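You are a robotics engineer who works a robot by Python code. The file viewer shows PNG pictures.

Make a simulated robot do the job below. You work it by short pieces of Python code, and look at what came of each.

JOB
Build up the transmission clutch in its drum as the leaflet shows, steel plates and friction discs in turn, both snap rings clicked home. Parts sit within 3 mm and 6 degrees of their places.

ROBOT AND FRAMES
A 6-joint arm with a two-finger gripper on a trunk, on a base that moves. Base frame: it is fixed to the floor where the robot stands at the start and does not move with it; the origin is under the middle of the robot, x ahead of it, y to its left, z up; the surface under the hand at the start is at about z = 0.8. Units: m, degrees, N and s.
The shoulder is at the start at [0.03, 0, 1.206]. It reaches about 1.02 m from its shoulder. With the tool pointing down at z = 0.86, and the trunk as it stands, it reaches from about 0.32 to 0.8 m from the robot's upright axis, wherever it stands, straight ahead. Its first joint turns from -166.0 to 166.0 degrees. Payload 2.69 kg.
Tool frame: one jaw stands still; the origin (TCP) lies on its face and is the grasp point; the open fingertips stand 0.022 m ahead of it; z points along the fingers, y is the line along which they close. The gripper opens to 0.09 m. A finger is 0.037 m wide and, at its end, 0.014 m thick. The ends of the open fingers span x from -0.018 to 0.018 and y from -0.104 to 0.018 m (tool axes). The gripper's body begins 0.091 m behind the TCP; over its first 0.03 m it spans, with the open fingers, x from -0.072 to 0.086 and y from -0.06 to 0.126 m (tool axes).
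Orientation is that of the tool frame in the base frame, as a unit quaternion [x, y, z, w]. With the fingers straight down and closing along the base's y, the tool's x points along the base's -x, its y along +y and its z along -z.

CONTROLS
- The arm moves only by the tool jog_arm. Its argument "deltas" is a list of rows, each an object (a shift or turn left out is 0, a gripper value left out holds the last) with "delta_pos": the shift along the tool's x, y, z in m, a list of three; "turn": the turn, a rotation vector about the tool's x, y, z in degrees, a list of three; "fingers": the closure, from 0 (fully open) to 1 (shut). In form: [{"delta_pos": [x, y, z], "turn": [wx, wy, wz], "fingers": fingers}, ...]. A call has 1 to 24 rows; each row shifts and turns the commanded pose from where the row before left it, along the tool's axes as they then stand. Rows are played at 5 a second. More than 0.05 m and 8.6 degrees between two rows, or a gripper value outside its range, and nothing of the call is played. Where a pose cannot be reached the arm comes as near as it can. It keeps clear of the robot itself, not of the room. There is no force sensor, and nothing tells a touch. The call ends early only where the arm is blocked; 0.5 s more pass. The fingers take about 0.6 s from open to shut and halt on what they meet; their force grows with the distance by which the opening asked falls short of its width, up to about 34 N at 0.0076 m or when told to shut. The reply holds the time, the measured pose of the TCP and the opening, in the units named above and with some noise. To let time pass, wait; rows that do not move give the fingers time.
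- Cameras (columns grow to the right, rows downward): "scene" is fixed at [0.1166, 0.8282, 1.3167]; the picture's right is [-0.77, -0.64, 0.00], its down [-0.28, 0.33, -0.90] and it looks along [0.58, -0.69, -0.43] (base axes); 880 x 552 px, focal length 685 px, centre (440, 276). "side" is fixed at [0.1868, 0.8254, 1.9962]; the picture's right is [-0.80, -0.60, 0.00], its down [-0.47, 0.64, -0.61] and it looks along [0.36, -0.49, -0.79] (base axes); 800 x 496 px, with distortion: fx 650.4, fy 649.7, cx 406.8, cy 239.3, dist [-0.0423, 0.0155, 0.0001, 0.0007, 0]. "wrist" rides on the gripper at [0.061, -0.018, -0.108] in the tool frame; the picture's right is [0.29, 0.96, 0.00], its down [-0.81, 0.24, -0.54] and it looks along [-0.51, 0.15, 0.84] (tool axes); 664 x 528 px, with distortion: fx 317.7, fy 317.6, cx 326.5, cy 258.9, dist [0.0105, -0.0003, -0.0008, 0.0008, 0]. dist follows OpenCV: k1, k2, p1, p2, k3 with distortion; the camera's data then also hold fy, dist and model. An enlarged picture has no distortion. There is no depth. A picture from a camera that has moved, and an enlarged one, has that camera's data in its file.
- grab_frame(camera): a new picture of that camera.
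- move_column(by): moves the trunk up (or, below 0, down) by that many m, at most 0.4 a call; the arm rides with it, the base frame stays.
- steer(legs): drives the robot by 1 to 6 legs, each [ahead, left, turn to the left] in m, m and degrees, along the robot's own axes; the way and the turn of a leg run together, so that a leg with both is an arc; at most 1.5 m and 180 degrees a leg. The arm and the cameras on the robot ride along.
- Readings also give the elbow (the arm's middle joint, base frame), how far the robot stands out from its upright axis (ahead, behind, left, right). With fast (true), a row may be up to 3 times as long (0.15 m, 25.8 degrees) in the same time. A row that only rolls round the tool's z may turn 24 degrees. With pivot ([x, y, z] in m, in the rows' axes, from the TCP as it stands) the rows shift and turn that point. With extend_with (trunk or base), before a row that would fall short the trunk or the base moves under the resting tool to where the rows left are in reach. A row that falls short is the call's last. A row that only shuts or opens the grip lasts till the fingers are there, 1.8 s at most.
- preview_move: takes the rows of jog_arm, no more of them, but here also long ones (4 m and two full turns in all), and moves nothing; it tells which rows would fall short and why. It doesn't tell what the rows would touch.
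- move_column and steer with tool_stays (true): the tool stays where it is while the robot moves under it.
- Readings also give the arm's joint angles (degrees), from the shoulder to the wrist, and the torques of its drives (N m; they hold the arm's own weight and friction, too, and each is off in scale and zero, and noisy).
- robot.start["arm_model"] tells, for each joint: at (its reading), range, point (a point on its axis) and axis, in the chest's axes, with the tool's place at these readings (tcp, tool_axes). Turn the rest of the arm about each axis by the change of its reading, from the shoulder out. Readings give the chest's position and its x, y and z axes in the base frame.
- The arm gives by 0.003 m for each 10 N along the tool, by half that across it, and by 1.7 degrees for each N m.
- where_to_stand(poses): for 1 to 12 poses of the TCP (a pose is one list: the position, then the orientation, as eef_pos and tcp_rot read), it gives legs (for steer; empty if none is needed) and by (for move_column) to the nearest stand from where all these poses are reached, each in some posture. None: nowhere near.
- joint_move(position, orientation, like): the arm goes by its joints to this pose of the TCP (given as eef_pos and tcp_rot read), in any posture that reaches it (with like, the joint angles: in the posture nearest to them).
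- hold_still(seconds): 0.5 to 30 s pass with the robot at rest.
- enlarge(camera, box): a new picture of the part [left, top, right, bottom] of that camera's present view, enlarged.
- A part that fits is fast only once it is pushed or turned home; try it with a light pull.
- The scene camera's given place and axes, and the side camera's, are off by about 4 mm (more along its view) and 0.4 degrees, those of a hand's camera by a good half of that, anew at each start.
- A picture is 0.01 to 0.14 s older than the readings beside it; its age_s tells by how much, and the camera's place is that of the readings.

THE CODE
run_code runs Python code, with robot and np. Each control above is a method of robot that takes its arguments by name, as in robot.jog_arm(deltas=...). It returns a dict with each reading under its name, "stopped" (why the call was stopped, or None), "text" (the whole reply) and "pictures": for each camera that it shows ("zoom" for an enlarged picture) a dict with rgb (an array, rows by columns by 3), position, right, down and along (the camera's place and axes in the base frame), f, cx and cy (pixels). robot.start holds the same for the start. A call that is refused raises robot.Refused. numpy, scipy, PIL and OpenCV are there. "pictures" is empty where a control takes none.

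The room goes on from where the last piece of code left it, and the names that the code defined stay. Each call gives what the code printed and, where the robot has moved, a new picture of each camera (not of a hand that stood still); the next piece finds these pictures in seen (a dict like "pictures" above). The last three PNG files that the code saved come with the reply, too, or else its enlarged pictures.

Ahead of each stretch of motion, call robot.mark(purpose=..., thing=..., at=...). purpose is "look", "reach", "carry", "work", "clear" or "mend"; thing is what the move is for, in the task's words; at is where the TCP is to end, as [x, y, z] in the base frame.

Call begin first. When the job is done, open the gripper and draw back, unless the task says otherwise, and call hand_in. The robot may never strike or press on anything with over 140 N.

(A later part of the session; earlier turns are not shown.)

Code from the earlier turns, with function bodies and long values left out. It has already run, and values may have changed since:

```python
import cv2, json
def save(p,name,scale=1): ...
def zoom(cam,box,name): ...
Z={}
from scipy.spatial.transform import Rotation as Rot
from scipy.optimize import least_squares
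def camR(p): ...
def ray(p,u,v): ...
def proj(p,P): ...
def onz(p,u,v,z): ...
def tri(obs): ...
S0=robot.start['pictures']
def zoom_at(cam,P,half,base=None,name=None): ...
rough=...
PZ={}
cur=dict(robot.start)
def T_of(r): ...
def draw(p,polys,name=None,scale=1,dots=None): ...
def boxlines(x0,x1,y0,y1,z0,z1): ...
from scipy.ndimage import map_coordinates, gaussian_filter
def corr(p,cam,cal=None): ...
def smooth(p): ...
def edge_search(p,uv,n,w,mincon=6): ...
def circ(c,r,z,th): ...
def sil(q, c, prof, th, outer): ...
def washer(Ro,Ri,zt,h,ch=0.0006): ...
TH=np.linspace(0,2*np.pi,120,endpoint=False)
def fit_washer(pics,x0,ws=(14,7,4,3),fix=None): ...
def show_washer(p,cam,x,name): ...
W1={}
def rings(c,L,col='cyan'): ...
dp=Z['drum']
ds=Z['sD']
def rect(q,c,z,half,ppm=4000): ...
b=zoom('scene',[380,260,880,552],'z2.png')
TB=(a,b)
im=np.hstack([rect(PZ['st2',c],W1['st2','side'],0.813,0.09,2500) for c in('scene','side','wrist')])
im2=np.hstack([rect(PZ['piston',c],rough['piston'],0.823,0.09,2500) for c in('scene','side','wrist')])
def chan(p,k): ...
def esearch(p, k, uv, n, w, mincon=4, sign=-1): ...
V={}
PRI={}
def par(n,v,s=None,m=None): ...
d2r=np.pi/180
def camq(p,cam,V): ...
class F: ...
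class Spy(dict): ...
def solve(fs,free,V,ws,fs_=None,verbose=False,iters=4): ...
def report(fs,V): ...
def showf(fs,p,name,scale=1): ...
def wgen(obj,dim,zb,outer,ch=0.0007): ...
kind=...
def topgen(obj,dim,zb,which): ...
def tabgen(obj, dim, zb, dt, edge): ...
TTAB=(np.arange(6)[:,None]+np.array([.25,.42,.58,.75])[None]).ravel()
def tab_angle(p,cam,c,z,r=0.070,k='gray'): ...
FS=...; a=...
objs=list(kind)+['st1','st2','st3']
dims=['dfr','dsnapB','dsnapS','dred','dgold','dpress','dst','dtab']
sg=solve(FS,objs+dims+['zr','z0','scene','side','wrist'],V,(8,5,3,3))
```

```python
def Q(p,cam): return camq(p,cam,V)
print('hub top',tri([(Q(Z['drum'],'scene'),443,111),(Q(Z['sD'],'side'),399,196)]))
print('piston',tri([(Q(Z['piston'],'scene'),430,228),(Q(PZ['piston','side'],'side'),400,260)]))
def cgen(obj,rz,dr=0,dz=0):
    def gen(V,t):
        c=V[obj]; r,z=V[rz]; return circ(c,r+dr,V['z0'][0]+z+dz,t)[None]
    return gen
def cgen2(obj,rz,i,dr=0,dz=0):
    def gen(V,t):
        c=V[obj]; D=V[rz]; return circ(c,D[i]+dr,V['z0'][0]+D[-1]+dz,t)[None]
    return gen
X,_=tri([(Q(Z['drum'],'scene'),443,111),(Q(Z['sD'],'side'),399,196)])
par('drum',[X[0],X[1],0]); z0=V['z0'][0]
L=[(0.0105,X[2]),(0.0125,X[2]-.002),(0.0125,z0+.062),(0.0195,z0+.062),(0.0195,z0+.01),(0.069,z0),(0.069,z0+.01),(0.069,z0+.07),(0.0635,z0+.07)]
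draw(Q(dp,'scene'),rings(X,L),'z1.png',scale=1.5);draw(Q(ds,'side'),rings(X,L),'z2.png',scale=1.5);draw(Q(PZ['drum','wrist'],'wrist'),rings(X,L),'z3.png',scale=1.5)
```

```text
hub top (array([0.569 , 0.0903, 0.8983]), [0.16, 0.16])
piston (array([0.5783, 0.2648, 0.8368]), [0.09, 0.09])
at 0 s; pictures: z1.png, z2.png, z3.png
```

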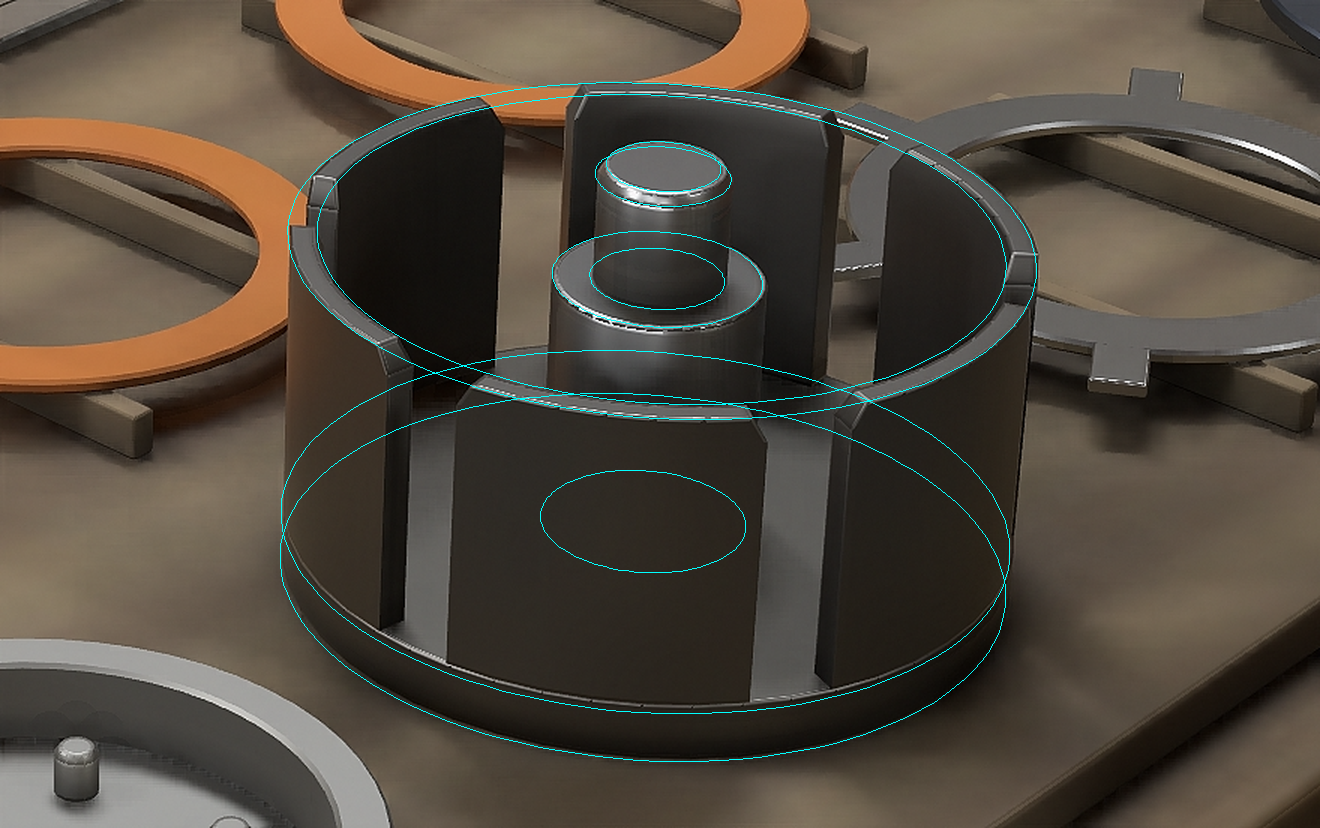

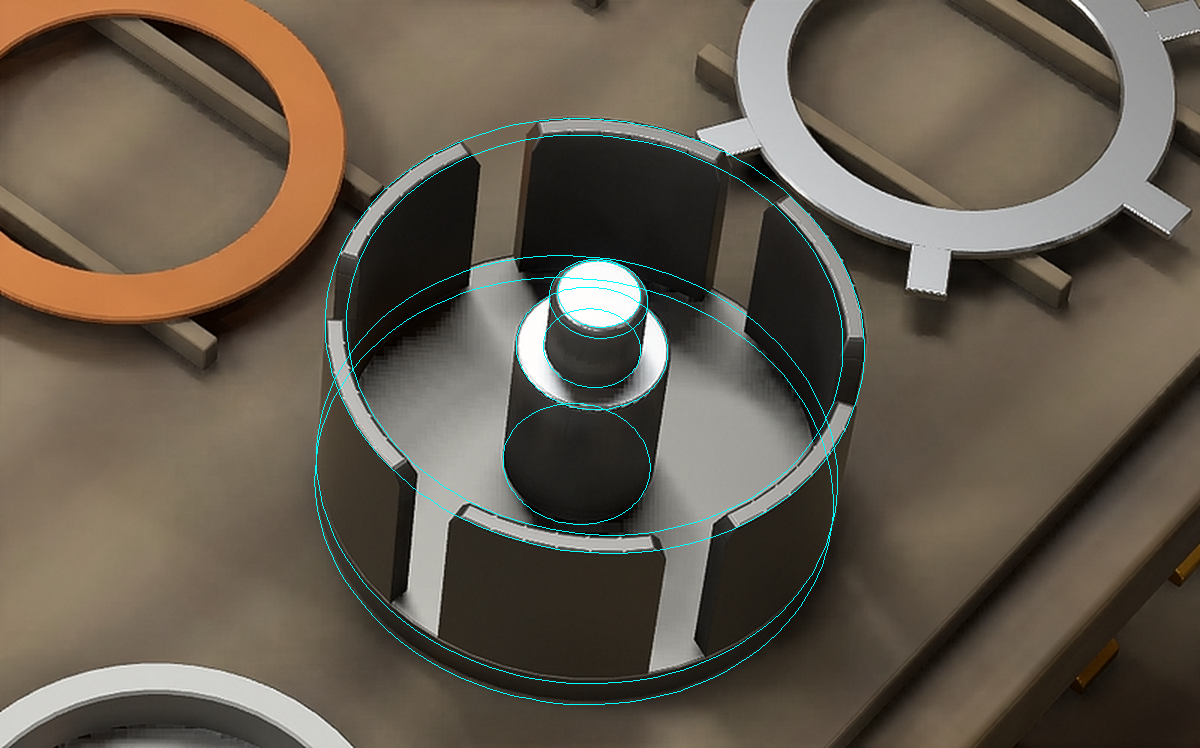

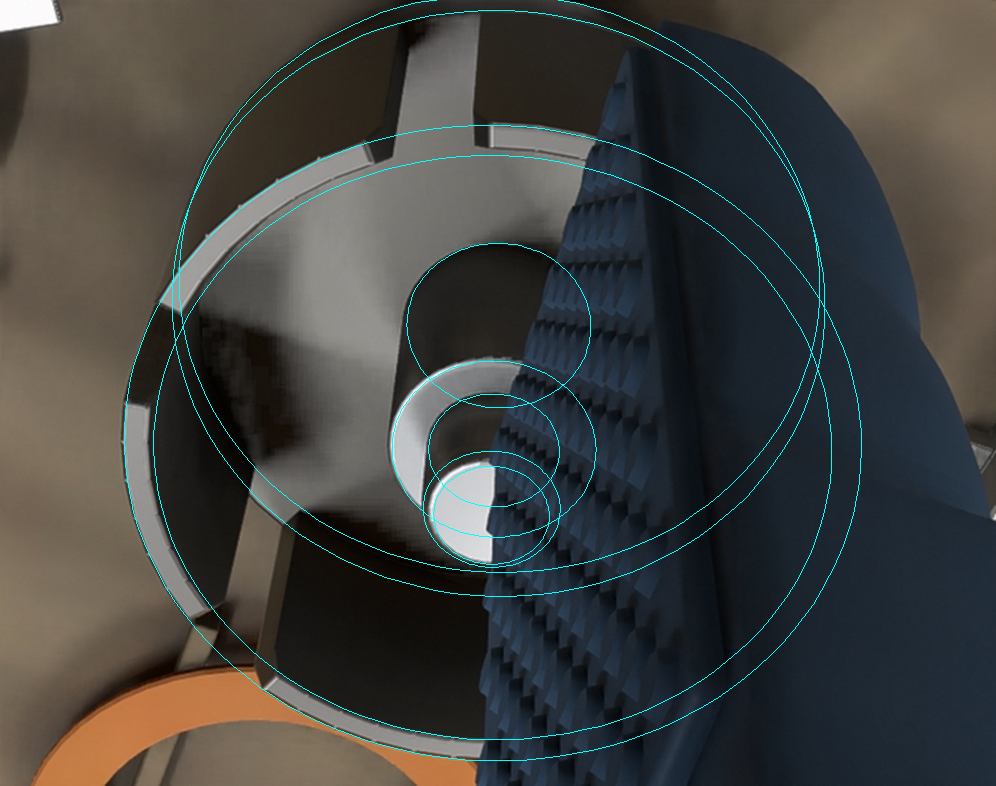

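```python
qs=Q(ds,'side')
for u,v in[(402,462),(465,505),(657,536),(733,520),(851,403),(862,337),(788,196),(722,152),(538,123),(463,142),(343,253),(328,321)]:
    P=onz(qs,u/1.5,v/1.5,z0+.07)-X; print(round(np.hypot(*P[:2])*1000,1),round(np.degrees(np.arctan2(P[1],P[0]))%60,1),end=' | ')
print()
qp=Q(PZ['piston','side'],'side'); qp2=Q(Z['piston'],'scene')
pins=[]
for (a,b) in [((321,207),(309,182)),((419,180),(469,158)),((498,238),(592,222)),((479,328),(555,315)),((378,358),(385,344)),((299,296),(262,273))]:
    P,e=tri([(qp,*a),(qp2,*b)]); pins.append(P); print(P,e)
pins=np.array(pins); pc=pins.mean(0); print(pc,pc[2]-z0,np.hypot(*(pins-pc)[:,:2].T),np.degrees(np.arctan2(*(pins-pc)[:,1::-1].T))%60)
L=[(0.0615,z0+.025),(0.0525,z0+.025),(0.0615,z0+.009),(0.0615,z0),(0.0207,z0+.009),(0.0207,z0)]
draw(qp2,rings(pc,L),'z1.png',scale=1.5);draw(qp,rings(pc,L),'z2.png',scale=1.5)
```

```text
65.6 16.0 | 65.1 33.7 | 64.8 17.4 | 66.6 34.8 | 67.8 17.1 | 68.5 35.0 | 68.6 16.1 | 68.7 34.4 | 68.4 16.1 | 68.6 33.8 | 68.2 15.9 | 68.3 34.7 | 
[0.6145 0.2619 0.832 ] [0.09, 0.09]
[0.5937 0.2326 0.832 ] [0.08, 0.08]
[0.5582 0.2348 0.8315] [0.02, 0.02]
[0.5425 0.2679 0.8323] [0.05, 0.05]
[0.5631 0.2977 0.8321] [0.14, 0.14]
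[0.599  0.2948 0.8323] [0.14, 0.14]
[0.5785 0.2649 0.832 ] 0.01893060650636791 [0.0361 0.0358 0.0363 0.0361 0.0362 0.0362] [55.1054 55.1241 56.0671 55.2552 55.1217 55.5777]
at 0 s; pictures: z1.png, z2.png
```

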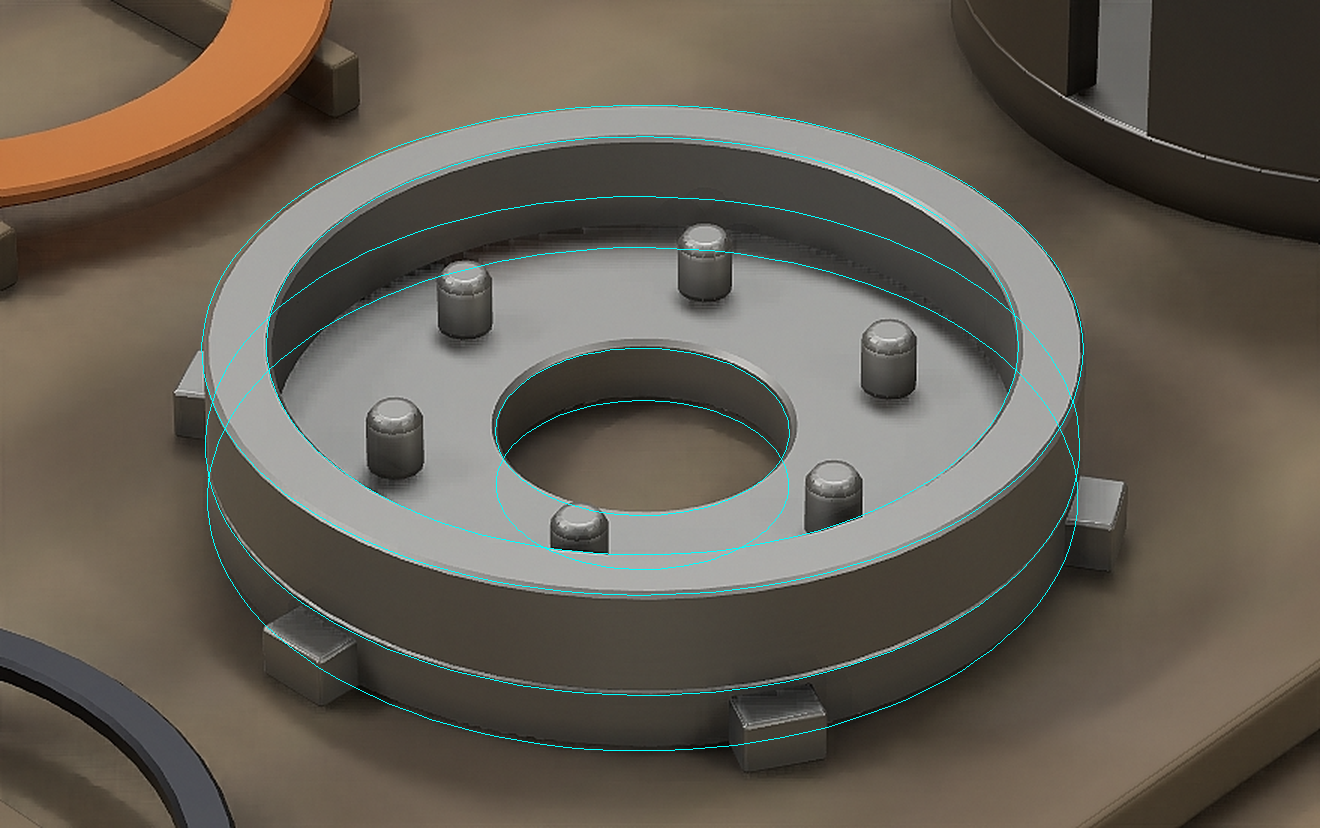

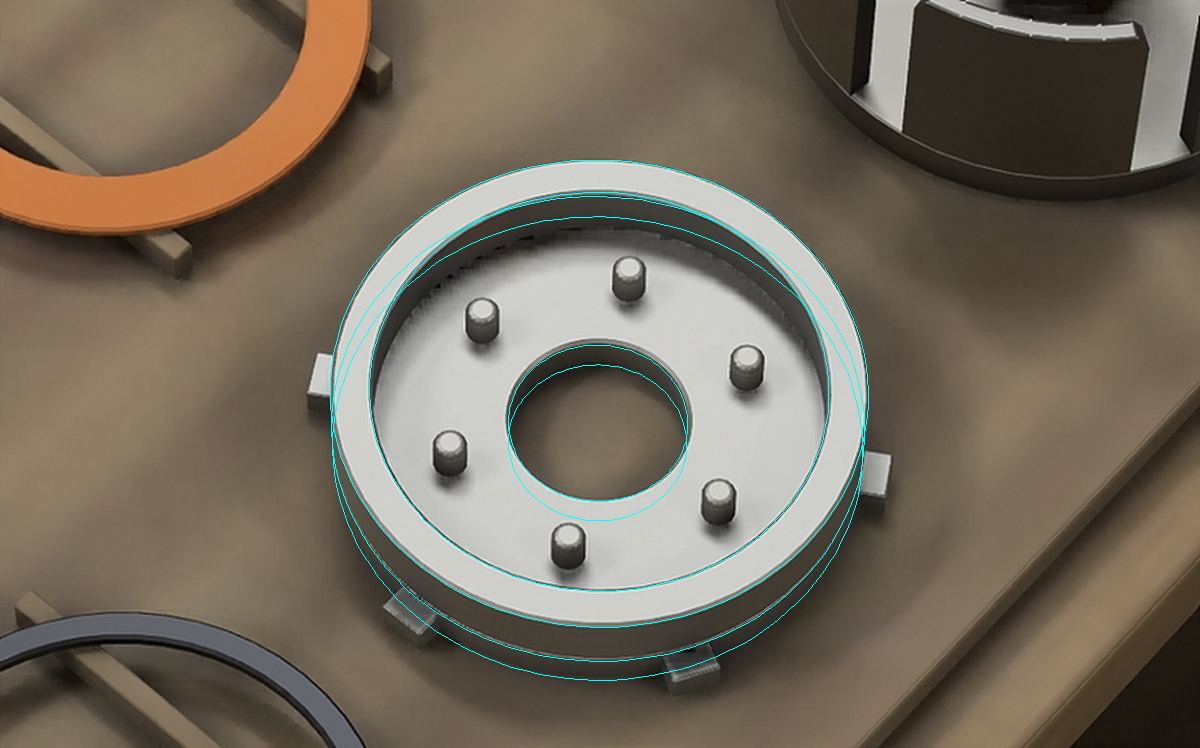

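```python
par('drum',[X[0],X[1],25.3*d2r]); par('piston',[pc[0],pc[1],25.3*d2r])
par('drim',[.0685,.0645,.070],.002);par('dhub',[.011,.085],.002);par('dsh',[.019,.062],.002);par('dpw',[.061,.053,.0255],.002);par('dph',[.0213,.010],.002);par('dslot',[.007],.002)
def rimgen(i):
    def gen(V,t):
        c=V['drum']; D=V['drim']; return circ(c,D[i],V['z0'][0]+D[2],t+c[2])[None]
    return gen
TRIM=((np.arange(6)[:,None]*60+np.linspace(12,48,12)[None])*d2r).ravel()
def slotgen(sgn):
    def gen(V,t):
        c=V['drum']; k=np.floor(t); s=t-k; a=c[2]+k*np.pi/3; w=sgn*V['dslot'][0]; out=[]
        for R_ in(.064,.069):
            r=np.sqrt(R_**2-w*w); out.append(np.c_[c[0]+r*np.cos(a)-w*np.sin(a),c[1]+r*np.sin(a)+w*np.cos(a),V['z0'][0]+.012+s*.052])
        return np.stack(out)
    return gen
def drumF(p,cam,hub=True):
    fs=[F(p,cam,rimgen(0),TRIM,'lum',1,mincon=8,tag='rimo'),F(p,cam,rimgen(1),TRIM,'lum',-1,mincon=8,tag='rimi')]
    if hub: fs+=[F(p,cam,cgen('drum','dhub'),TH[::3],'lum',1,mincon=15,tag='hub'),F(p,cam,cgen('drum','dsh'),TH[::2],'lum',1,mincon=15,tag='sh')]
    return fs
def pistF(p,cam,obj='piston'):
    return [F(p,cam,cgen2(obj,'dpw',0),TH,'lum',1,mincon=8,tag='pwo'),F(p,cam,cgen2(obj,'dpw',1),TH,'lum',-1,mincon=8,tag='pwi'),F(p,cam,cgen(obj,'dph'),TH[::2],'lum',-1,mincon=8,tag='pho')]
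FD=drumF(dp,'scene',False)+drumF(ds,'side')+drumF(PZ['drum','wrist'],'wrist')
FP=pistF(Z['piston'],'scene')+pistF(PZ['piston','side'],'side')+pistF(PZ['piston','wrist'],'wrist')
PRI['drum']=(V['drum'].copy(),np.array([1,1,.01]));PRI['piston']=(V['piston'].copy(),np.array([1,1,.01]))
dims2=['drim','dhub','dsh','dpw','dph']
sg=solve(FD+FP,['drum','piston']+dims2,V,(5,3,3))
FS+=FD+FP; objs+=['drum','piston']; dims+=dims2
sg=solve(FS,objs+dims+['zr','z0','scene','side','wrist'],V,(3,3))
for n in ['scene','side','wrist','z0','zr','drum','piston']+dims2: print(n,V[n],sg.get(n))
report(FD+FP,V)
print('press ang',tab_angle(PZ['press','scene'],'scene',V['press'],V['zr'][0]+.004)/d2r)
def spr_pic(ns,name):
    rows=[]
    for cam in('scene','side'):
        row=[]
        for n in ns:
            p=PZ[n,cam]; uv=proj(p,rough[n])[0]; 
            row.append(cv2.resize(cv2.getRectSubPix(p['rgb'],(160,160),tuple(map(float,uv))),(320,320),interpolation=cv2.INTER_CUBIC))
        rows.append(np.hstack(row))
    save(np.vstack(rows),name)
spr_pic(['sp1','sp2','sp3'],'z1.png');spr_pic(['sp4','sp5','sp6'],'z2.png')
```

```text
scene [-0.0072 -0.0024 -0.004   0.0005 -0.0001  0.0003] [0.0005 0.0024 0.0012 0.0024 0.0023 0.0032]
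side [-0.0022 -0.0017  0.0057  0.0006 -0.0005 -0.0029] [0.001  0.0018 0.0023 0.0025 0.0022 0.0043]
wrist [-0.0031  0.0004 -0.0008  0.0001  0.0001  0.0014] [0.0012 0.0016 0.0023 0.0022 0.002  0.0026]
z0 [0.8124] [0.0031]
zr [0.8226] [0.0031]
drum [0.5691 0.0896 0.4416] [0.0025 0.0022 0.01  ]
piston [0.5788 0.2642 0.4416] [0.0024 0.0021 0.01  ]
drim [0.0686 0.0647 0.0698] [0.0003 0.0003 0.0005]
dhub [0.0108 0.0846] [0.0002 0.0006]
dsh [0.0193 0.0612] [0.0002 0.0006]
dpw [0.0609 0.053  0.0249] [0.0003 0.0002 0.0003]
dph [0.0215 0.0099] [0.0001 0.0003]
rimo scene 62 / 72 med -0.38 mad 0.51
rimi scene 72 / 72 med -0.78 mad 0.78
rimo side 72 / 72 med -0.01 mad 0.24
rimi side 72 / 72 med 0.21 mad 0.26
hub side 40 / 40 med 0.27 mad 0.72
sh side 50 / 60 med -0.01 mad 0.29
rimo wrist 41 / 72 med -0.02 mad 0.24
rimi wrist 40 / 72 med -0.02 mad 0.49
hub wrist 21 / 40 med -0.02 mad 0.24
sh wrist 27 / 60 med -0.03 mad 0.23
pwo scene 111 / 120 med 0.00 mad 0.01
pwi scene 84 / 120 med 0.00 mad 0.02
pho scene 54 / 60 med 0.00 mad 0.00
pwo side 120 / 120 med -0.01 mad 0.02
pwi side 106 / 120 med 0.01 mad 0.23
pho side 55 / 60 med 0.00 mad 0.01
pwo wrist 78 / 120 med -0.00 mad 0.02
pwi wrist 79 / 120 med 0.01 mad 0.23
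pho wrist 43 / 60 med -0.02 mad 0.02
press ang 25.0
at 0 s; pictures: z1.png, z2.png
```

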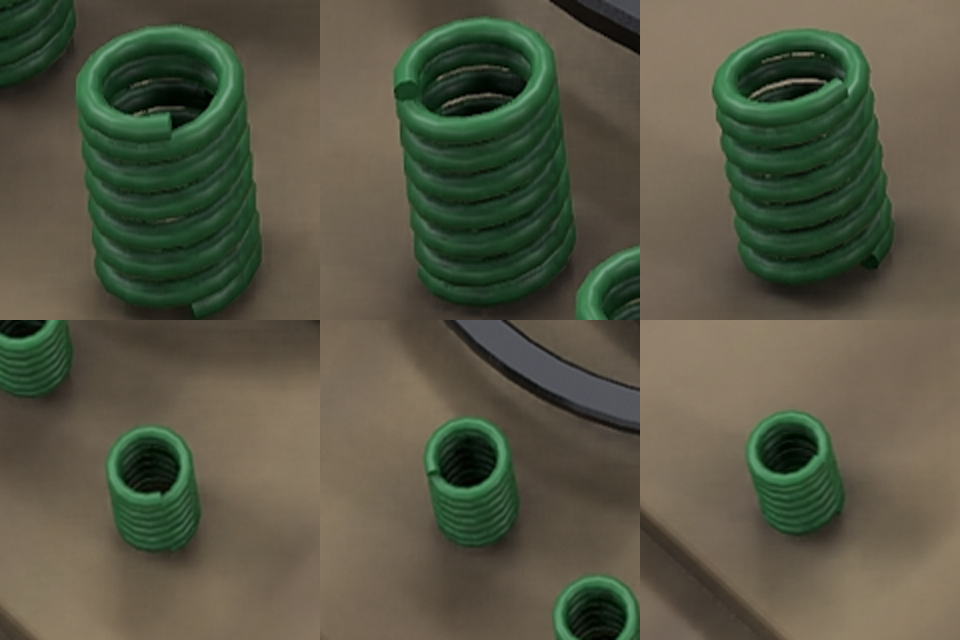

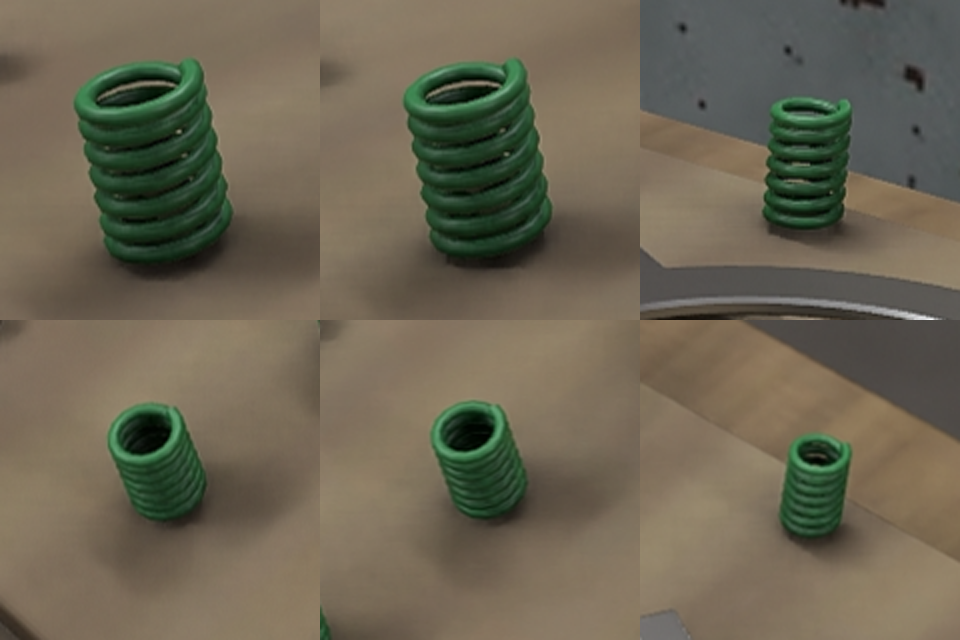

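```python
def green_blob(p,uv0,rad=70):
    a=p['rgb'].astype(np.float32); m=((a[...,1]-a[...,0])/(a.sum(-1)+30)>0.045)&(a[...,1]>a[...,2]*1.12)
    m=cv2.morphologyEx(m.astype(np.uint8),cv2.MORPH_CLOSE,np.ones((3,3),np.uint8))
    n,lab,st,ce=cv2.connectedComponentsWithStats(m)
    best=min([i for i in range(1,n) if st[i,4]>100],key=lambda i:np.hypot(*(ce[i]-uv0)))
    ys,xs=np.nonzero(lab==best); h=cv2.convexHull(np.c_[xs,ys].astype(np.float32))[:,0]+.5
    return h
DIRS=np.c_[np.cos(TH[::5]),np.sin(TH[::5])]
def spring_support(q,c,zb,R_,h,rw=0.0011):
    P=np.vstack([circ(c,R_-rw,zb+rw,TH[::2]),circ(c,R_-rw,zb+h-rw,TH[::2])]); uv=proj(q,P)
    return (uv@DIRS.T).max(0)+rw*q['f']/((P[0]-q['position'])@q['along'])
SPH={}
for n in ['sp%d'%i for i in range(1,7)]:
    for cam in('scene','side'):
        p=PZ[n,cam]; SPH[n,cam]=(green_blob(p,proj(p,rough[n])[0])@DIRS.T).max(0)+.5
def fit_springs():
    out={}
    for n in ['sp%d'%i for i in range(1,7)]:
        qq={cam:Q(PZ[n,cam],cam) for cam in('scene','side')}
        f=lambda x:np.concatenate([spring_support(qq[cam],x[:2],x[2],x[3],x[4])-SPH[n,cam] for cam in qq])
        s=least_squares(f,[*rough[n][:2],V['z0'][0],.007,.02],x_scale=1e-3,loss='soft_l1')
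        f2=lambda x:f(np.r_[x[:2],V['z0'][0]+.0003,x[2:]])
        s2=least_squares(f2,s.x[[0,1,3,4]],x_scale=1e-3,loss='soft_l1')
        print(n,s.x,s2.x,np.std(s.fun).round(2)); out[n]=s2.x[:2]
    return out
SP=fit_springs()
a,b=Q(TB[0],'side'),Q(TB[1],'scene')
print('top corner',tri([(a,476,0),(b,646,57)]))
print('mid shelf corner',tri([(a,424,113),(b,572,347)]))
for n,(u,v),z in [('top edge',(35,462),.80),('top edge',(300,190),.80),('leg mid',(424,113),.42),('caster',(388,228),.03),('low shelf',(392,210),.13),('low shelf',(125,499),.13)]:
    print(n,onz(a,u,v,z))
for zb in(.2,.25,.3,.35): print(zb,[onz(a,u,v,zb)[:2] for u,v in[(460,329),(395,354),(353,418),(353,490),(672,462)]])
```

```text
sp1 [0.5547 0.5064 0.8126 0.007  0.0209] [0.5546 0.5064 0.007  0.0208] 1.11
sp2 [0.5879 0.4988 0.8126 0.007  0.0214] [0.5878 0.4988 0.007  0.0213] 0.43
sp3 [0.6719 0.5054 0.8133 0.0071 0.0198] [0.6722 0.5052 0.007  0.0202] 0.9
sp4 [0.9326 0.4675 0.8138 0.0071 0.0197] [0.9333 0.4671 0.007  0.0204] 0.78
sp5 [0.9289 0.4224 0.8136 0.0071 0.0199] [0.9296 0.4221 0.007  0.0204] 0.8
sp6 [ 0.7576 -0.3553  0.8137  0.0071  0.0202] [ 0.7582 -0.3563  0.0069  0.0207] 0.73
top corner (array([ 0.3825, -0.2642,  0.8465]), [6.38, 6.38])
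mid shelf corner (array([ 0.4142, -0.352 ,  0.4433]), [3.2, 3.2])
top edge [0.4864 0.5847 0.8   ]
top edge [0.4347 0.1212 0.8   ]
leg mid [ 0.4207 -0.3685  0.42  ]
caster [ 0.4044 -0.3627  0.03  ]
low shelf [ 0.4062 -0.3423  0.13  ]
low shelf [0.4973 0.4068 0.13  ]
0.2 [array([ 0.1882, -0.1587]), array([ 0.2575, -0.0496]), array([0.2601, 0.0914]), array([0.2023, 0.1929]), array([-0.1909, -0.1569])]
0.25 [array([ 0.1881, -0.1314]), array([ 0.2555, -0.0252]), array([0.258 , 0.1118]), array([0.2019, 0.2105]), array([-0.1804, -0.1296])]
0.3 [array([ 0.1881, -0.104 ]), array([ 0.2535, -0.0009]), array([0.2559, 0.1322]), array([0.2014, 0.2281]), array([-0.17  , -0.1022])]
0.35 [array([ 0.188 , -0.0766]), array([0.2515, 0.0235]), array([0.2539, 0.1527]), array([0.2009, 0.2457]), array([-0.1595, -0.0749])]
at 0 s; pictures: none, as the robot has not moved
```

```python
LOG=[]
def keep(r):
    global cur
    cur={k:v for k,v in r.items() if k!='pictures'}; LOG.append(cur)
    print('t=%.1f'%r['clock'],'stop',r['stopped'],r['eef_pos'],r['tcp_rot'],'open',r['opening'],'base',r['robot x, y, heading'],'chest',r['chest position'])
    return r
print(robot.preview_move(deltas=[{'delta_pos':[0.01,0.02,0.03],'turn':[0,0,30]}])['text'])
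robot.mark(purpose='reach',thing='piston',at=[0.547,0.249,0.855])
r=keep(robot.steer(legs=[[0.15,0.12,0]])); print(r['text'])
```

```text
every row is in reach
t=1.9 stop None [0.5816, 0.1815, 1.1147] [-0.001, 1.0, -0.001, -0.002] open 0.0903 base [0.1508, 0.1245, -0.0] chest [0.1544, 0.1212, 1.2058]
clock: 1.9
eef_pos: [0.5816, 0.1815, 1.1147]
tcp_rot: [-0.001, 1.0, -0.001, -0.002]
opening: 0.0903
joint angles: [-8.4, 10.8, 0.0, 125.5, 0.0, 43.8, 8.4]
joint torques: [1.83, -16.83, 0.12, -7.12, -0.15, 0.01, -0.07]
elbow: [0.2966, 0.1392, 1.5986]
trunk travel left (down, up): [-0.275, 0.265]
robot x, y, heading: [0.1508, 0.1245, -0.0]
stands out: [0.514, 0.27, 0.27, 0.27]
chest position: [0.1544, 0.1212, 1.2058]
chest axes: [[1.0, 0.0017, -0.0025], [-0.0017, 1.0, -0.0004], [0.0025, 0.0004, 1.0]]
at 2 s; pictures: scene, wrist, side
```

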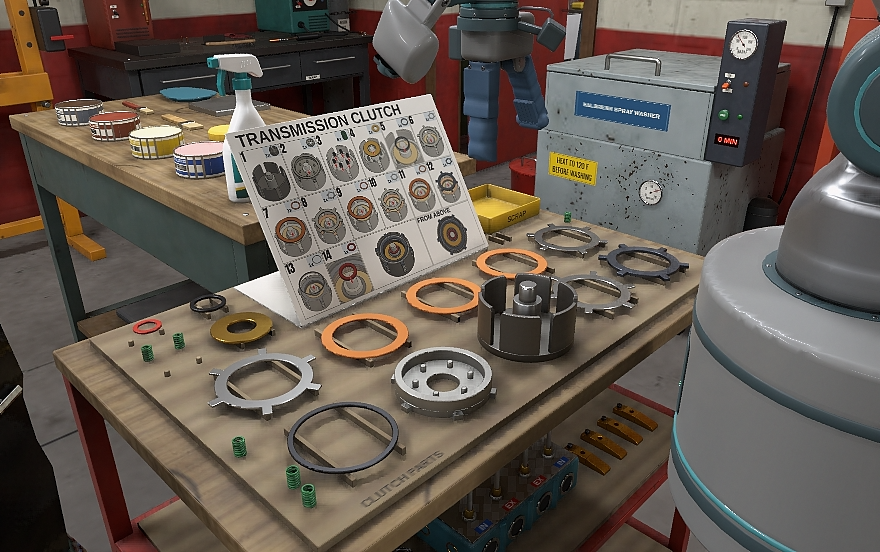

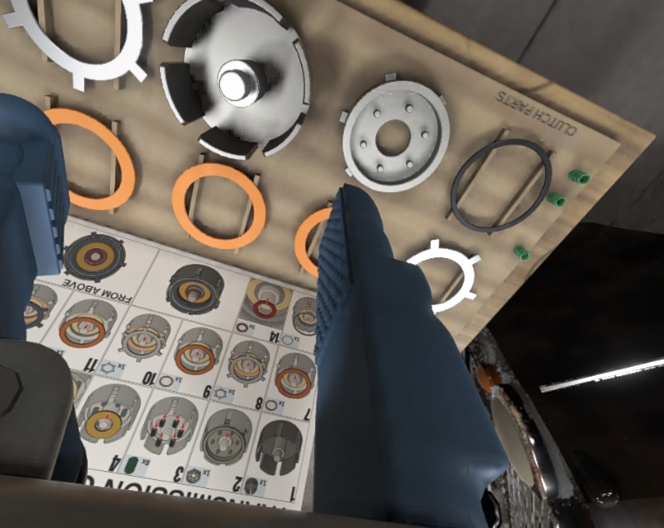

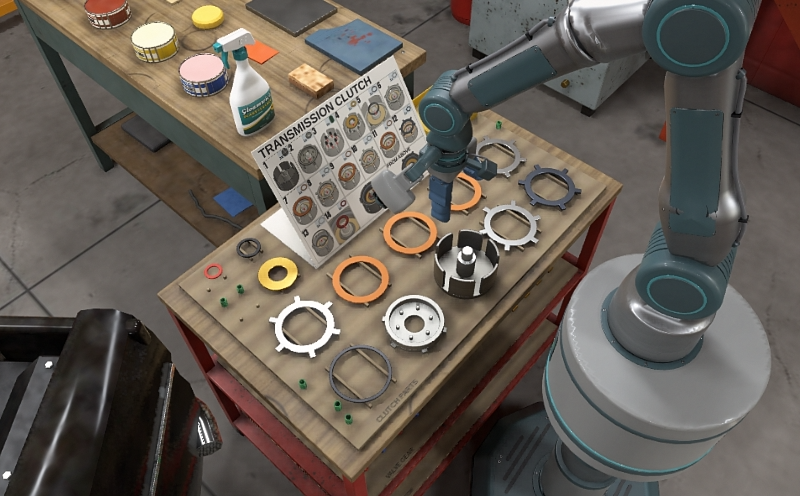

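```python
WP={}   # wrist picture sets by pose key
def pose_from_wrist(p):
    # tool pose implied by the wrist camera's given pose
    M=camR(p); U,_,Vt=np.linalg.svd(M); M=U@Vt
    Rt=M.T@MC0; return np.array(p['position'])-Rt@PC0, Rot.from_matrix(Rt)
t0,R0=T_of(robot.start); M0=camR(S0['wrist']); U,_,Vt=np.linalg.svd(M0); M0=U@Vt
MC0=M0@R0.as_matrix(); PC0=R0.inv().apply(S0['wrist']['position']-t0); print(MC0,PC0)
print(pose_from_wrist(seen['wrist'])[0],pose_from_wrist(seen['wrist'])[1].as_quat())
for i in range(2):
    w=robot.grab_frame(camera='wrist')['pictures']['wrist']; print(w['position'],w['right'],w['along'])
def wrist_set(key,names,half=0.09):
    base=robot.grab_frame(camera='wrist')['pictures']['wrist']; base['pk']=key
    par(key,np.zeros(6),[.1*d2r]*3+[.0004]*3); out={'full':base}
    for n in names:
        P=np.r_[V[n][:2],V['z0'][0]+(0.05 if n=='drum' else 0.015)]
        out[n]=zoom_at('wrist',P,half,base=base); out[n]['pk']=key
    WP[key]=out; return out
w1=wrist_set('w1',['drum','piston','snapB','fr2','fr3','st1','st2'],0.105)
def grip_pics(half=0.075,zoff=-0.03):
    t,R=T_of(cur); P=t+R.apply([0,-0.025,zoff])
    return {'t':t,'R':R,'open':cur['opening'],'scene':zoom_at('scene',P,half*1.6),'side':zoom_at('side',P,half*1.6)}
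GP={'w1':grip_pics(0.065)}
save(GP['w1']['scene'],'z1.png');save(GP['w1']['side'],'z2.png');save(w1['drum'],'z3.png')
```

```text
[[ 0.2882  0.9576  0.0004]
 [-0.808   0.2434 -0.5366]
 [-0.514   0.1543  0.8438]] [ 0.0591 -0.0178 -0.1084]
[0.5817 0.1809 1.1133] [-0.0009  1.      0.0006 -0.0024]
[0.5231 0.1629 1.2219] [-0.2899  0.957   0.0021] [ 0.5097  0.1562 -0.8461]
[0.5231 0.1629 1.2219] [-0.2899  0.957   0.0021] [ 0.5097  0.1562 -0.8461]
at 2 s; pictures: z1.png, z2.png, z3.png
```

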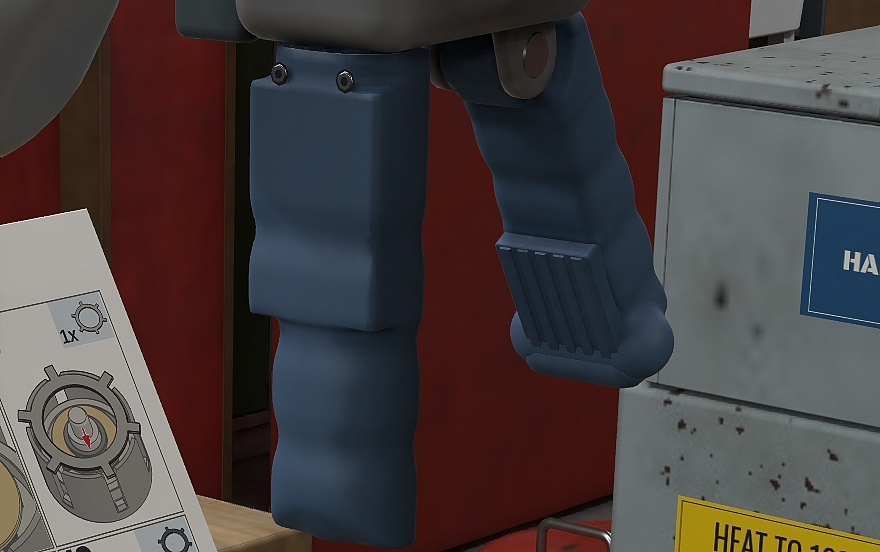

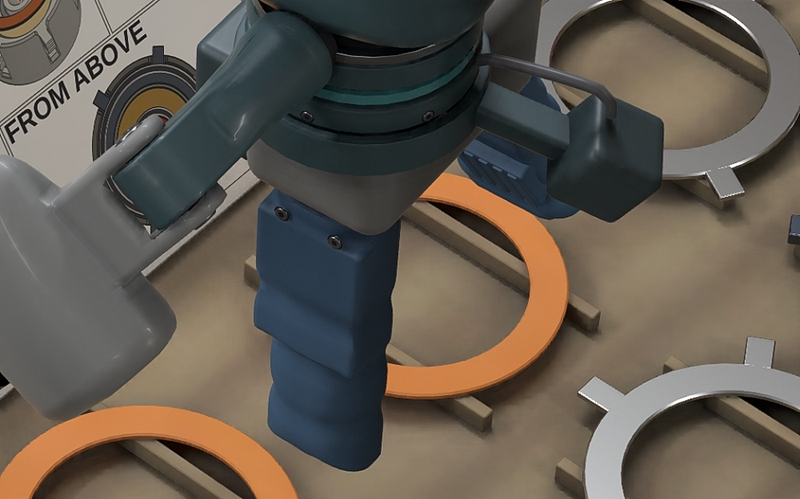

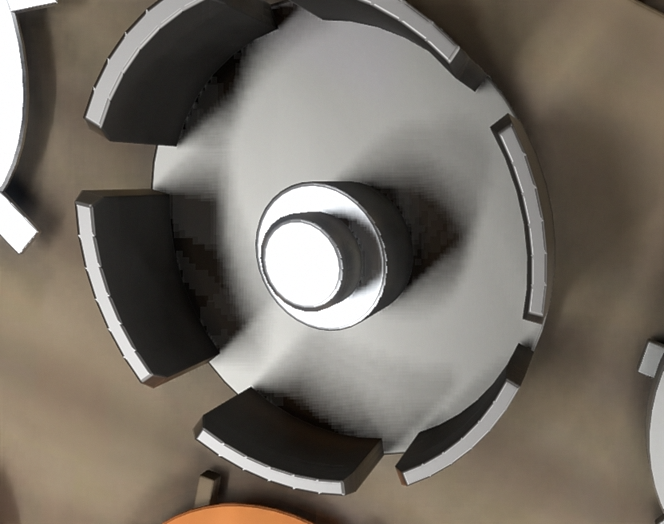

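```python
from scipy.spatial.transform import Slerp
def Rtool(psi,tx=0,ty=0):
    # psi: heading of tool +y; tx: lean about tool x; ty: lean about tool y (deg)
    a=psi*d2r; y=np.array([np.cos(a),np.sin(a),0]); z=np.array([0,0,-1.]); x=np.cross(y,z)
    return Rot.from_matrix(np.c_[x,y,z])*Rot.from_rotvec([0,ty*d2r,0])*Rot.from_rotvec([tx*d2r,0,0])
CMD={'p':None,'R':None,'f':0.0}
def to_rows(poses):
    p,R=CMD['p'],CMD['R']; rows=[]
    for P,Rn,f in poses:
        row={'delta_pos':[float(v) for v in R.inv().apply(P-p)],'turn':[float(v) for v in (R.inv()*Rn).as_rotvec()/d2r]}
        if f is not None: row['fingers']=float(np.clip(f,0,1))
        rows.append(row); p,R=P,Rn
    return rows
def play(poses,preview=False):
    rows=to_rows(poses)
    if preview:
        out=robot.preview_move(deltas=rows)['text']; print(len(rows),'rows:',out); return out
    r=None
    for i in range(0,len(rows),24):
        r=robot.jog_arm(deltas=rows[i:i+24]); P,Rn,f=poses[min(i+24,len(rows))-1]
        CMD['p'],CMD['R']=np.array(P,float),Rn
        for _,_,f in poses[i:i+24]:
            if f is not None: CMD['f']=f
        keep(r); t,R=T_of(r); print('   err mm',((t-P)*1000).round(1),'deg',((R*Rn.inv()).as_rotvec()/d2r).round(2),'q',r['joint angles'],'tau',r['joint torques'])
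        if r['stopped']: print(r['text']); break
    return r
def plan(wps,v=0.045,w=8.0,blend=0.03,f0=None):
    # wps: list of (pos,R,finger or None[,vmax]); corners are rounded; speeds are per row
    P=[CMD['p']]+[np.array(a[0],float) for a in wps]; Rs=[CMD['R']]+[a[1] for a in wps]; Fv=[CMD['f']]
    for a in wps: Fv.append(Fv[-1] if a[2] is None else a[2])
    T=[0]
    for i,a in enumerate(wps):
        vv=a[3] if len(a)>3 else v
        T.append(T[-1]+max(np.linalg.norm(P[i+1]-P[i])/vv,(Rs[i].inv()*Rs[i+1]).magnitude()/d2r/w,1e-3 if Fv[i+1]==Fv[i] else 1.0))
    T=np.array(T); n=int(np.ceil(T[-1]+1.0)); ts=np.linspace(-.5,T[-1]+.5,n+1)[1:]; sl=Slerp(T,Rot.concatenate(Rs)); P=np.array(P); out=[]
    for t in ts:
        tt=np.clip(t+np.linspace(-.5,.5,9),0,T[-1])
        p=np.stack([np.interp(tt,T,P[:,k]) for k in range(3)],1).mean(0); out.append((p,sl(tt).mean(),float(np.interp(np.clip(t+.5,0,T[-1]),T,Fv))))
    out[-1]=(P[-1],Rs[-1],Fv[-1]); 
    out=[(p,R,(f if abs(Fv[-1]-Fv[0])>1e-9 or np.ptp(Fv)>0 else None)) for p,R,f in out]
    return out
def fo(op): return 1-op/0.0903
r=keep(robot.move_column(by=-0.12)); print(r['text'])
w2=wrist_set('w2',['drum','piston','snapB','fr2','st1'],0.09); GP['w2']=grip_pics(0.065)
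CMD['p'],CMD['R']=T_of(cur)
psi=205.3; Rg=Rtool(psi); ydir=np.array([np.cos(psi*d2r),np.sin(psi*d2r),0])
hov=np.r_[V['piston'][:2],0.905]+0.036*ydir
pl=plan([(hov,Rg,fo(0.06))]); play(pl,True)
r=play(pl)
w3=wrist_set('w3',['drum','piston','snapB','fr1','st1'],0.08); GP['w3']=grip_pics(0.065)
save(GP['w3']['scene'],'z1.png');save(GP['w3']['side'],'z2.png')
```

```text
t=3.9 stop None [0.5812, 0.1808, 0.9958] [-0.001, 1.0, 0.0, -0.001] open 0.0903 base [0.1506, 0.1243, -0.0] chest [0.1538, 0.122, 1.0839]
clock: 3.9
eef_pos: [0.5812, 0.1808, 0.9958]
tcp_rot: [-0.001, 1.0, 0.0, -0.001]
opening: 0.0903
joint angles: [-8.4, 10.8, 0.0, 125.4, 0.0, 43.8, 8.5]
joint torques: [2.26, -15.78, 0.11, -6.97, -0.07, -0.11, -0.15]
elbow: [0.2959, 0.1383, 1.4777]
trunk travel left (down, up): [-0.155, 0.385]
robot x, y, heading: [0.1506, 0.1243, -0.0]
stands out: [0.514, 0.27, 0.27, 0.27]
chest position: [0.1538, 0.122, 1.0839]
chest axes: [[1.0, 0.0016, -0.0021], [-0.0016, 1.0, -0.0003], [0.0021, 0.0003, 1.0]]
16 rows: every row is in reach
t=8.2 stop None [0.5462, 0.2497, 0.9027] [0.843, -0.537, 0.002, 0.002] open 0.0598 base [0.1506, 0.1243, -0.0] chest [0.1539, 0.1224, 1.0839]
   err mm [-0.1  0.9 -2.3] deg [-0.32 -0.07 -0.3 ] q [-19.5, 19.5, 0.0, 132.4, -0.8, 28.1, -94.7] tau [2.22, -17.85, -0.07, -5.3, -0.07, 0.07, -0.12]
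at 8 s; pictures: scene, wrist, side, z1.png, z2.png
```

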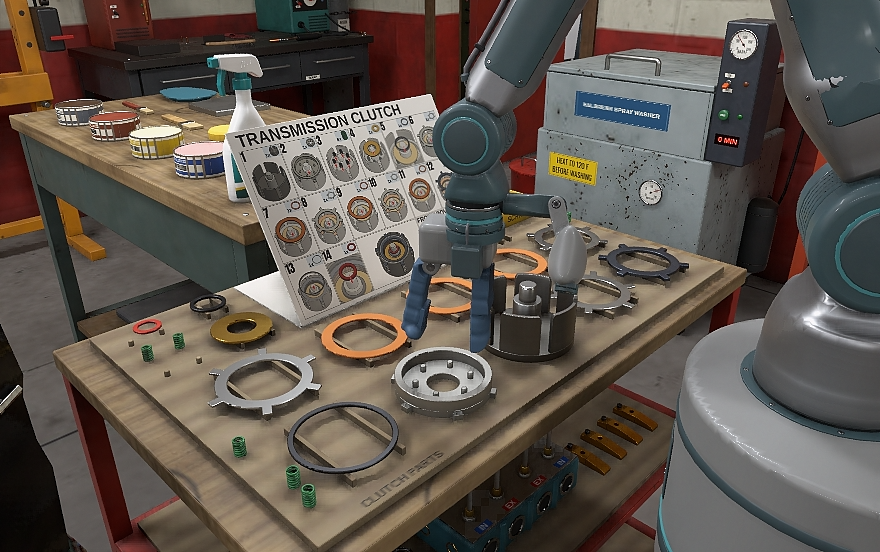

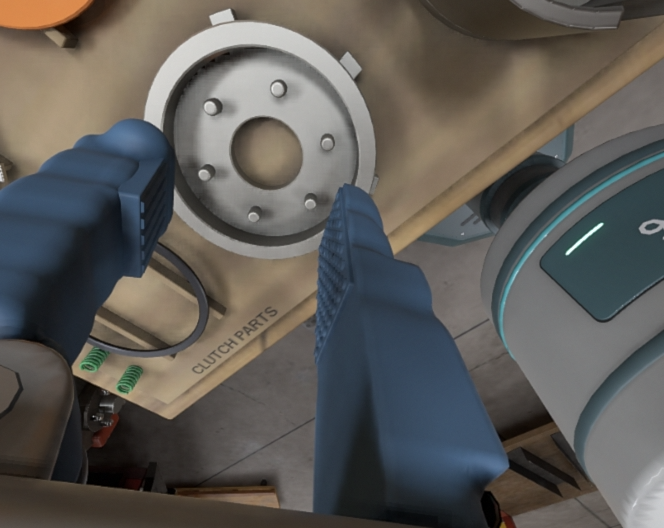

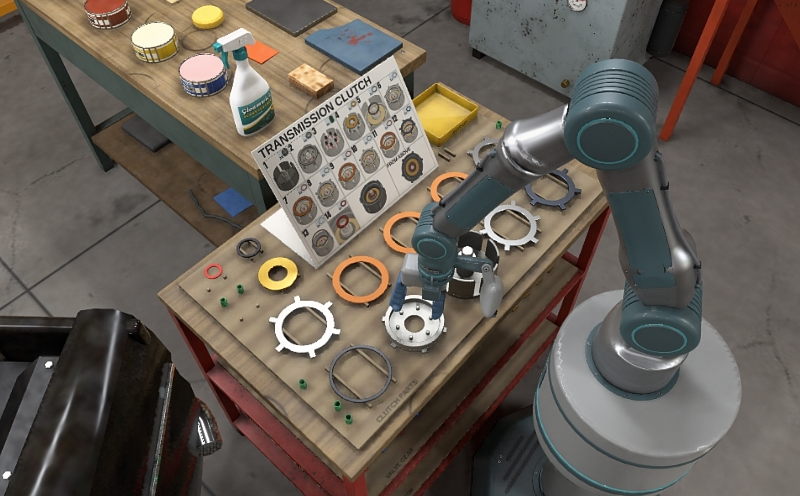

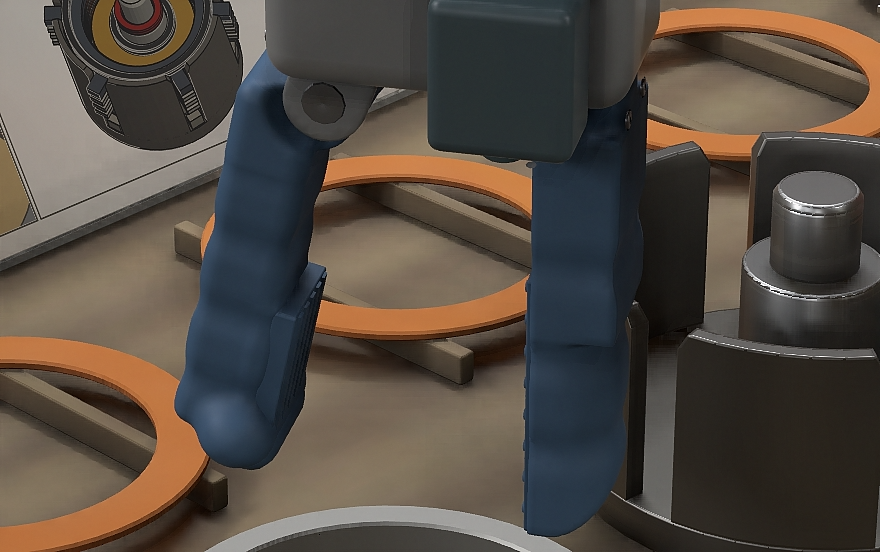

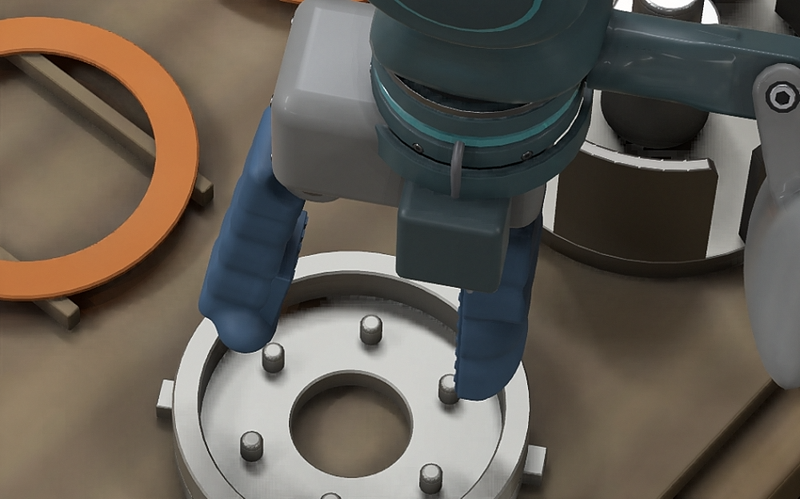

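```python
def feats(n,p,cam):
    if n=='drum': return drumF(p,cam)
    if n=='piston': return pistF(p,cam)
    if n in kind:
        dim,zb,k=kind[n]; return [F(p,cam,wgen(n,dim,zb,o),TH,k,1 if o else -1,tag=n+('o' if o else 'i')) for o in(True,False)]
    return [F(p,cam,topgen(n,'dst','zr',0),TH,'lum',1,mincon=10,tag=n+'o'),F(p,cam,topgen(n,'dst','zr',1),TH,'lum',-1,mincon=10,tag=n+'i')]+[F(p,cam,tabgen(n,'dst','zr','dtab',e),TTAB,'lum',1,mincon=10,tag=n+'t%d'%e) for e in range(3)]
FW={}
for key in('w1','w2','w3'):
    fs=[]
    for n,p in WP[key].items():
        if n!='full': fs+=feats(n,p,'wrist')
    FW[key]=fs; pr=PRI[key]; PRI[key]=(pr[0],pr[1]*8)
    s=solve(fs,[key],V,(25,15,8,4,3)); PRI[key]=pr
    print(key,V[key],s[key]); print([(f.tag,int(f.ok.sum()),round(float(np.median(np.abs(f.res(V)))),1)) for f in fs if f.ok.sum()])
showf(FW['w3'],WP['w3']['piston'],'z1.png');showf(FW['w2'],WP['w2']['drum'],'z2.png')
for k in('w1','w2','w3'):
    t,R=pose_from_wrist(WP[k]['full']); print(k,t,(t-GP[k]['t'])*1000,(R*GP[k]['R'].inv()).as_rotvec()/d2r)
```

```text
w1 [0.0009 0.0016 0.0011 0.001  0.0011 0.0001] [0.0009 0.0005 0.0003 0.0003 0.0004 0.0001]
[('rimo', 61, 0.3), ('rimi', 65, 0.5), ('hub', 40, 0.8), ('sh', 60, 0.5), ('pwo', 120, 0.2), ('pwi', 116, 0.0), ('pho', 60, 0.0), ('snapBo', 120, 0.5), ('snapBi', 120, 0.7), ('fr2o', 120, 0.3), ('fr2i', 120, 0.3), ('fr3o', 80, 0.3), ('fr3i', 84, 0.2), ('st1o', 63, 0.5), ('st1i', 68, 0.2), ('st1t0', 12, 0.2), ('st1t1', 12, 0.2), ('st1t2', 14, 0.6), ('st2o', 56, 0.2), ('st2i', 53, 0.0), ('st2t0', 16, 0.5), ('st2t1', 12, 0.7), ('st2t2', 12, 0.7)]
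w2 [-0.0001 -0.0013  0.     -0.0003  0.0011  0.0013] [0.0007 0.0005 0.0004 0.0002 0.0002 0.0001]
[('rimo', 52, 0.3), ('rimi', 48, 0.2), ('hub', 40, 1.3), ('sh', 51, 1.3), ('pwo', 102, 0.2), ('pwi', 99, 0.0), ('pho', 59, 0.0), ('snapBo', 116, 0.5), ('snapBi', 96, 0.5), ('fr2o', 116, 0.3), ('fr2i', 120, 0.5), ('st1o', 53, 0.5), ('st1i', 59, 0.2), ('st1t0', 12, 0.3), ('st1t1', 12, 0.2), ('st1t2', 12, 1.3)]
w3 [-0.002  -0.007  -0.0043  0.0001  0.0032  0.0033] [0.003  0.003  0.0024 0.0007 0.0006 0.0003]
[('rimo', 9, 0.9), ('rimi', 6, 0.1), ('pwo', 65, 0.2), ('pwi', 43, 0.3), ('pho', 41, 0.3), ('snapBo', 49, 1.0), ('snapBi', 64, 0.5), ('fr1o', 15, 1.0)]
w1 [0.5817 0.1809 1.1133] [ 0.0723 -0.568  -1.439 ] [ 0.1797  0.0411 -0.0094]
w2 [0.5806 0.1817 0.9945] [-0.6182  0.8668 -1.3153] [-0.0534 -0.0012 -0.0488]
w3 [0.5483 0.2492 0.9045] [ 2.1466 -0.4669  1.7902] [-0.0952  0.0708 -0.0859]
at 8 s; pictures: z1.png, z2.png
```

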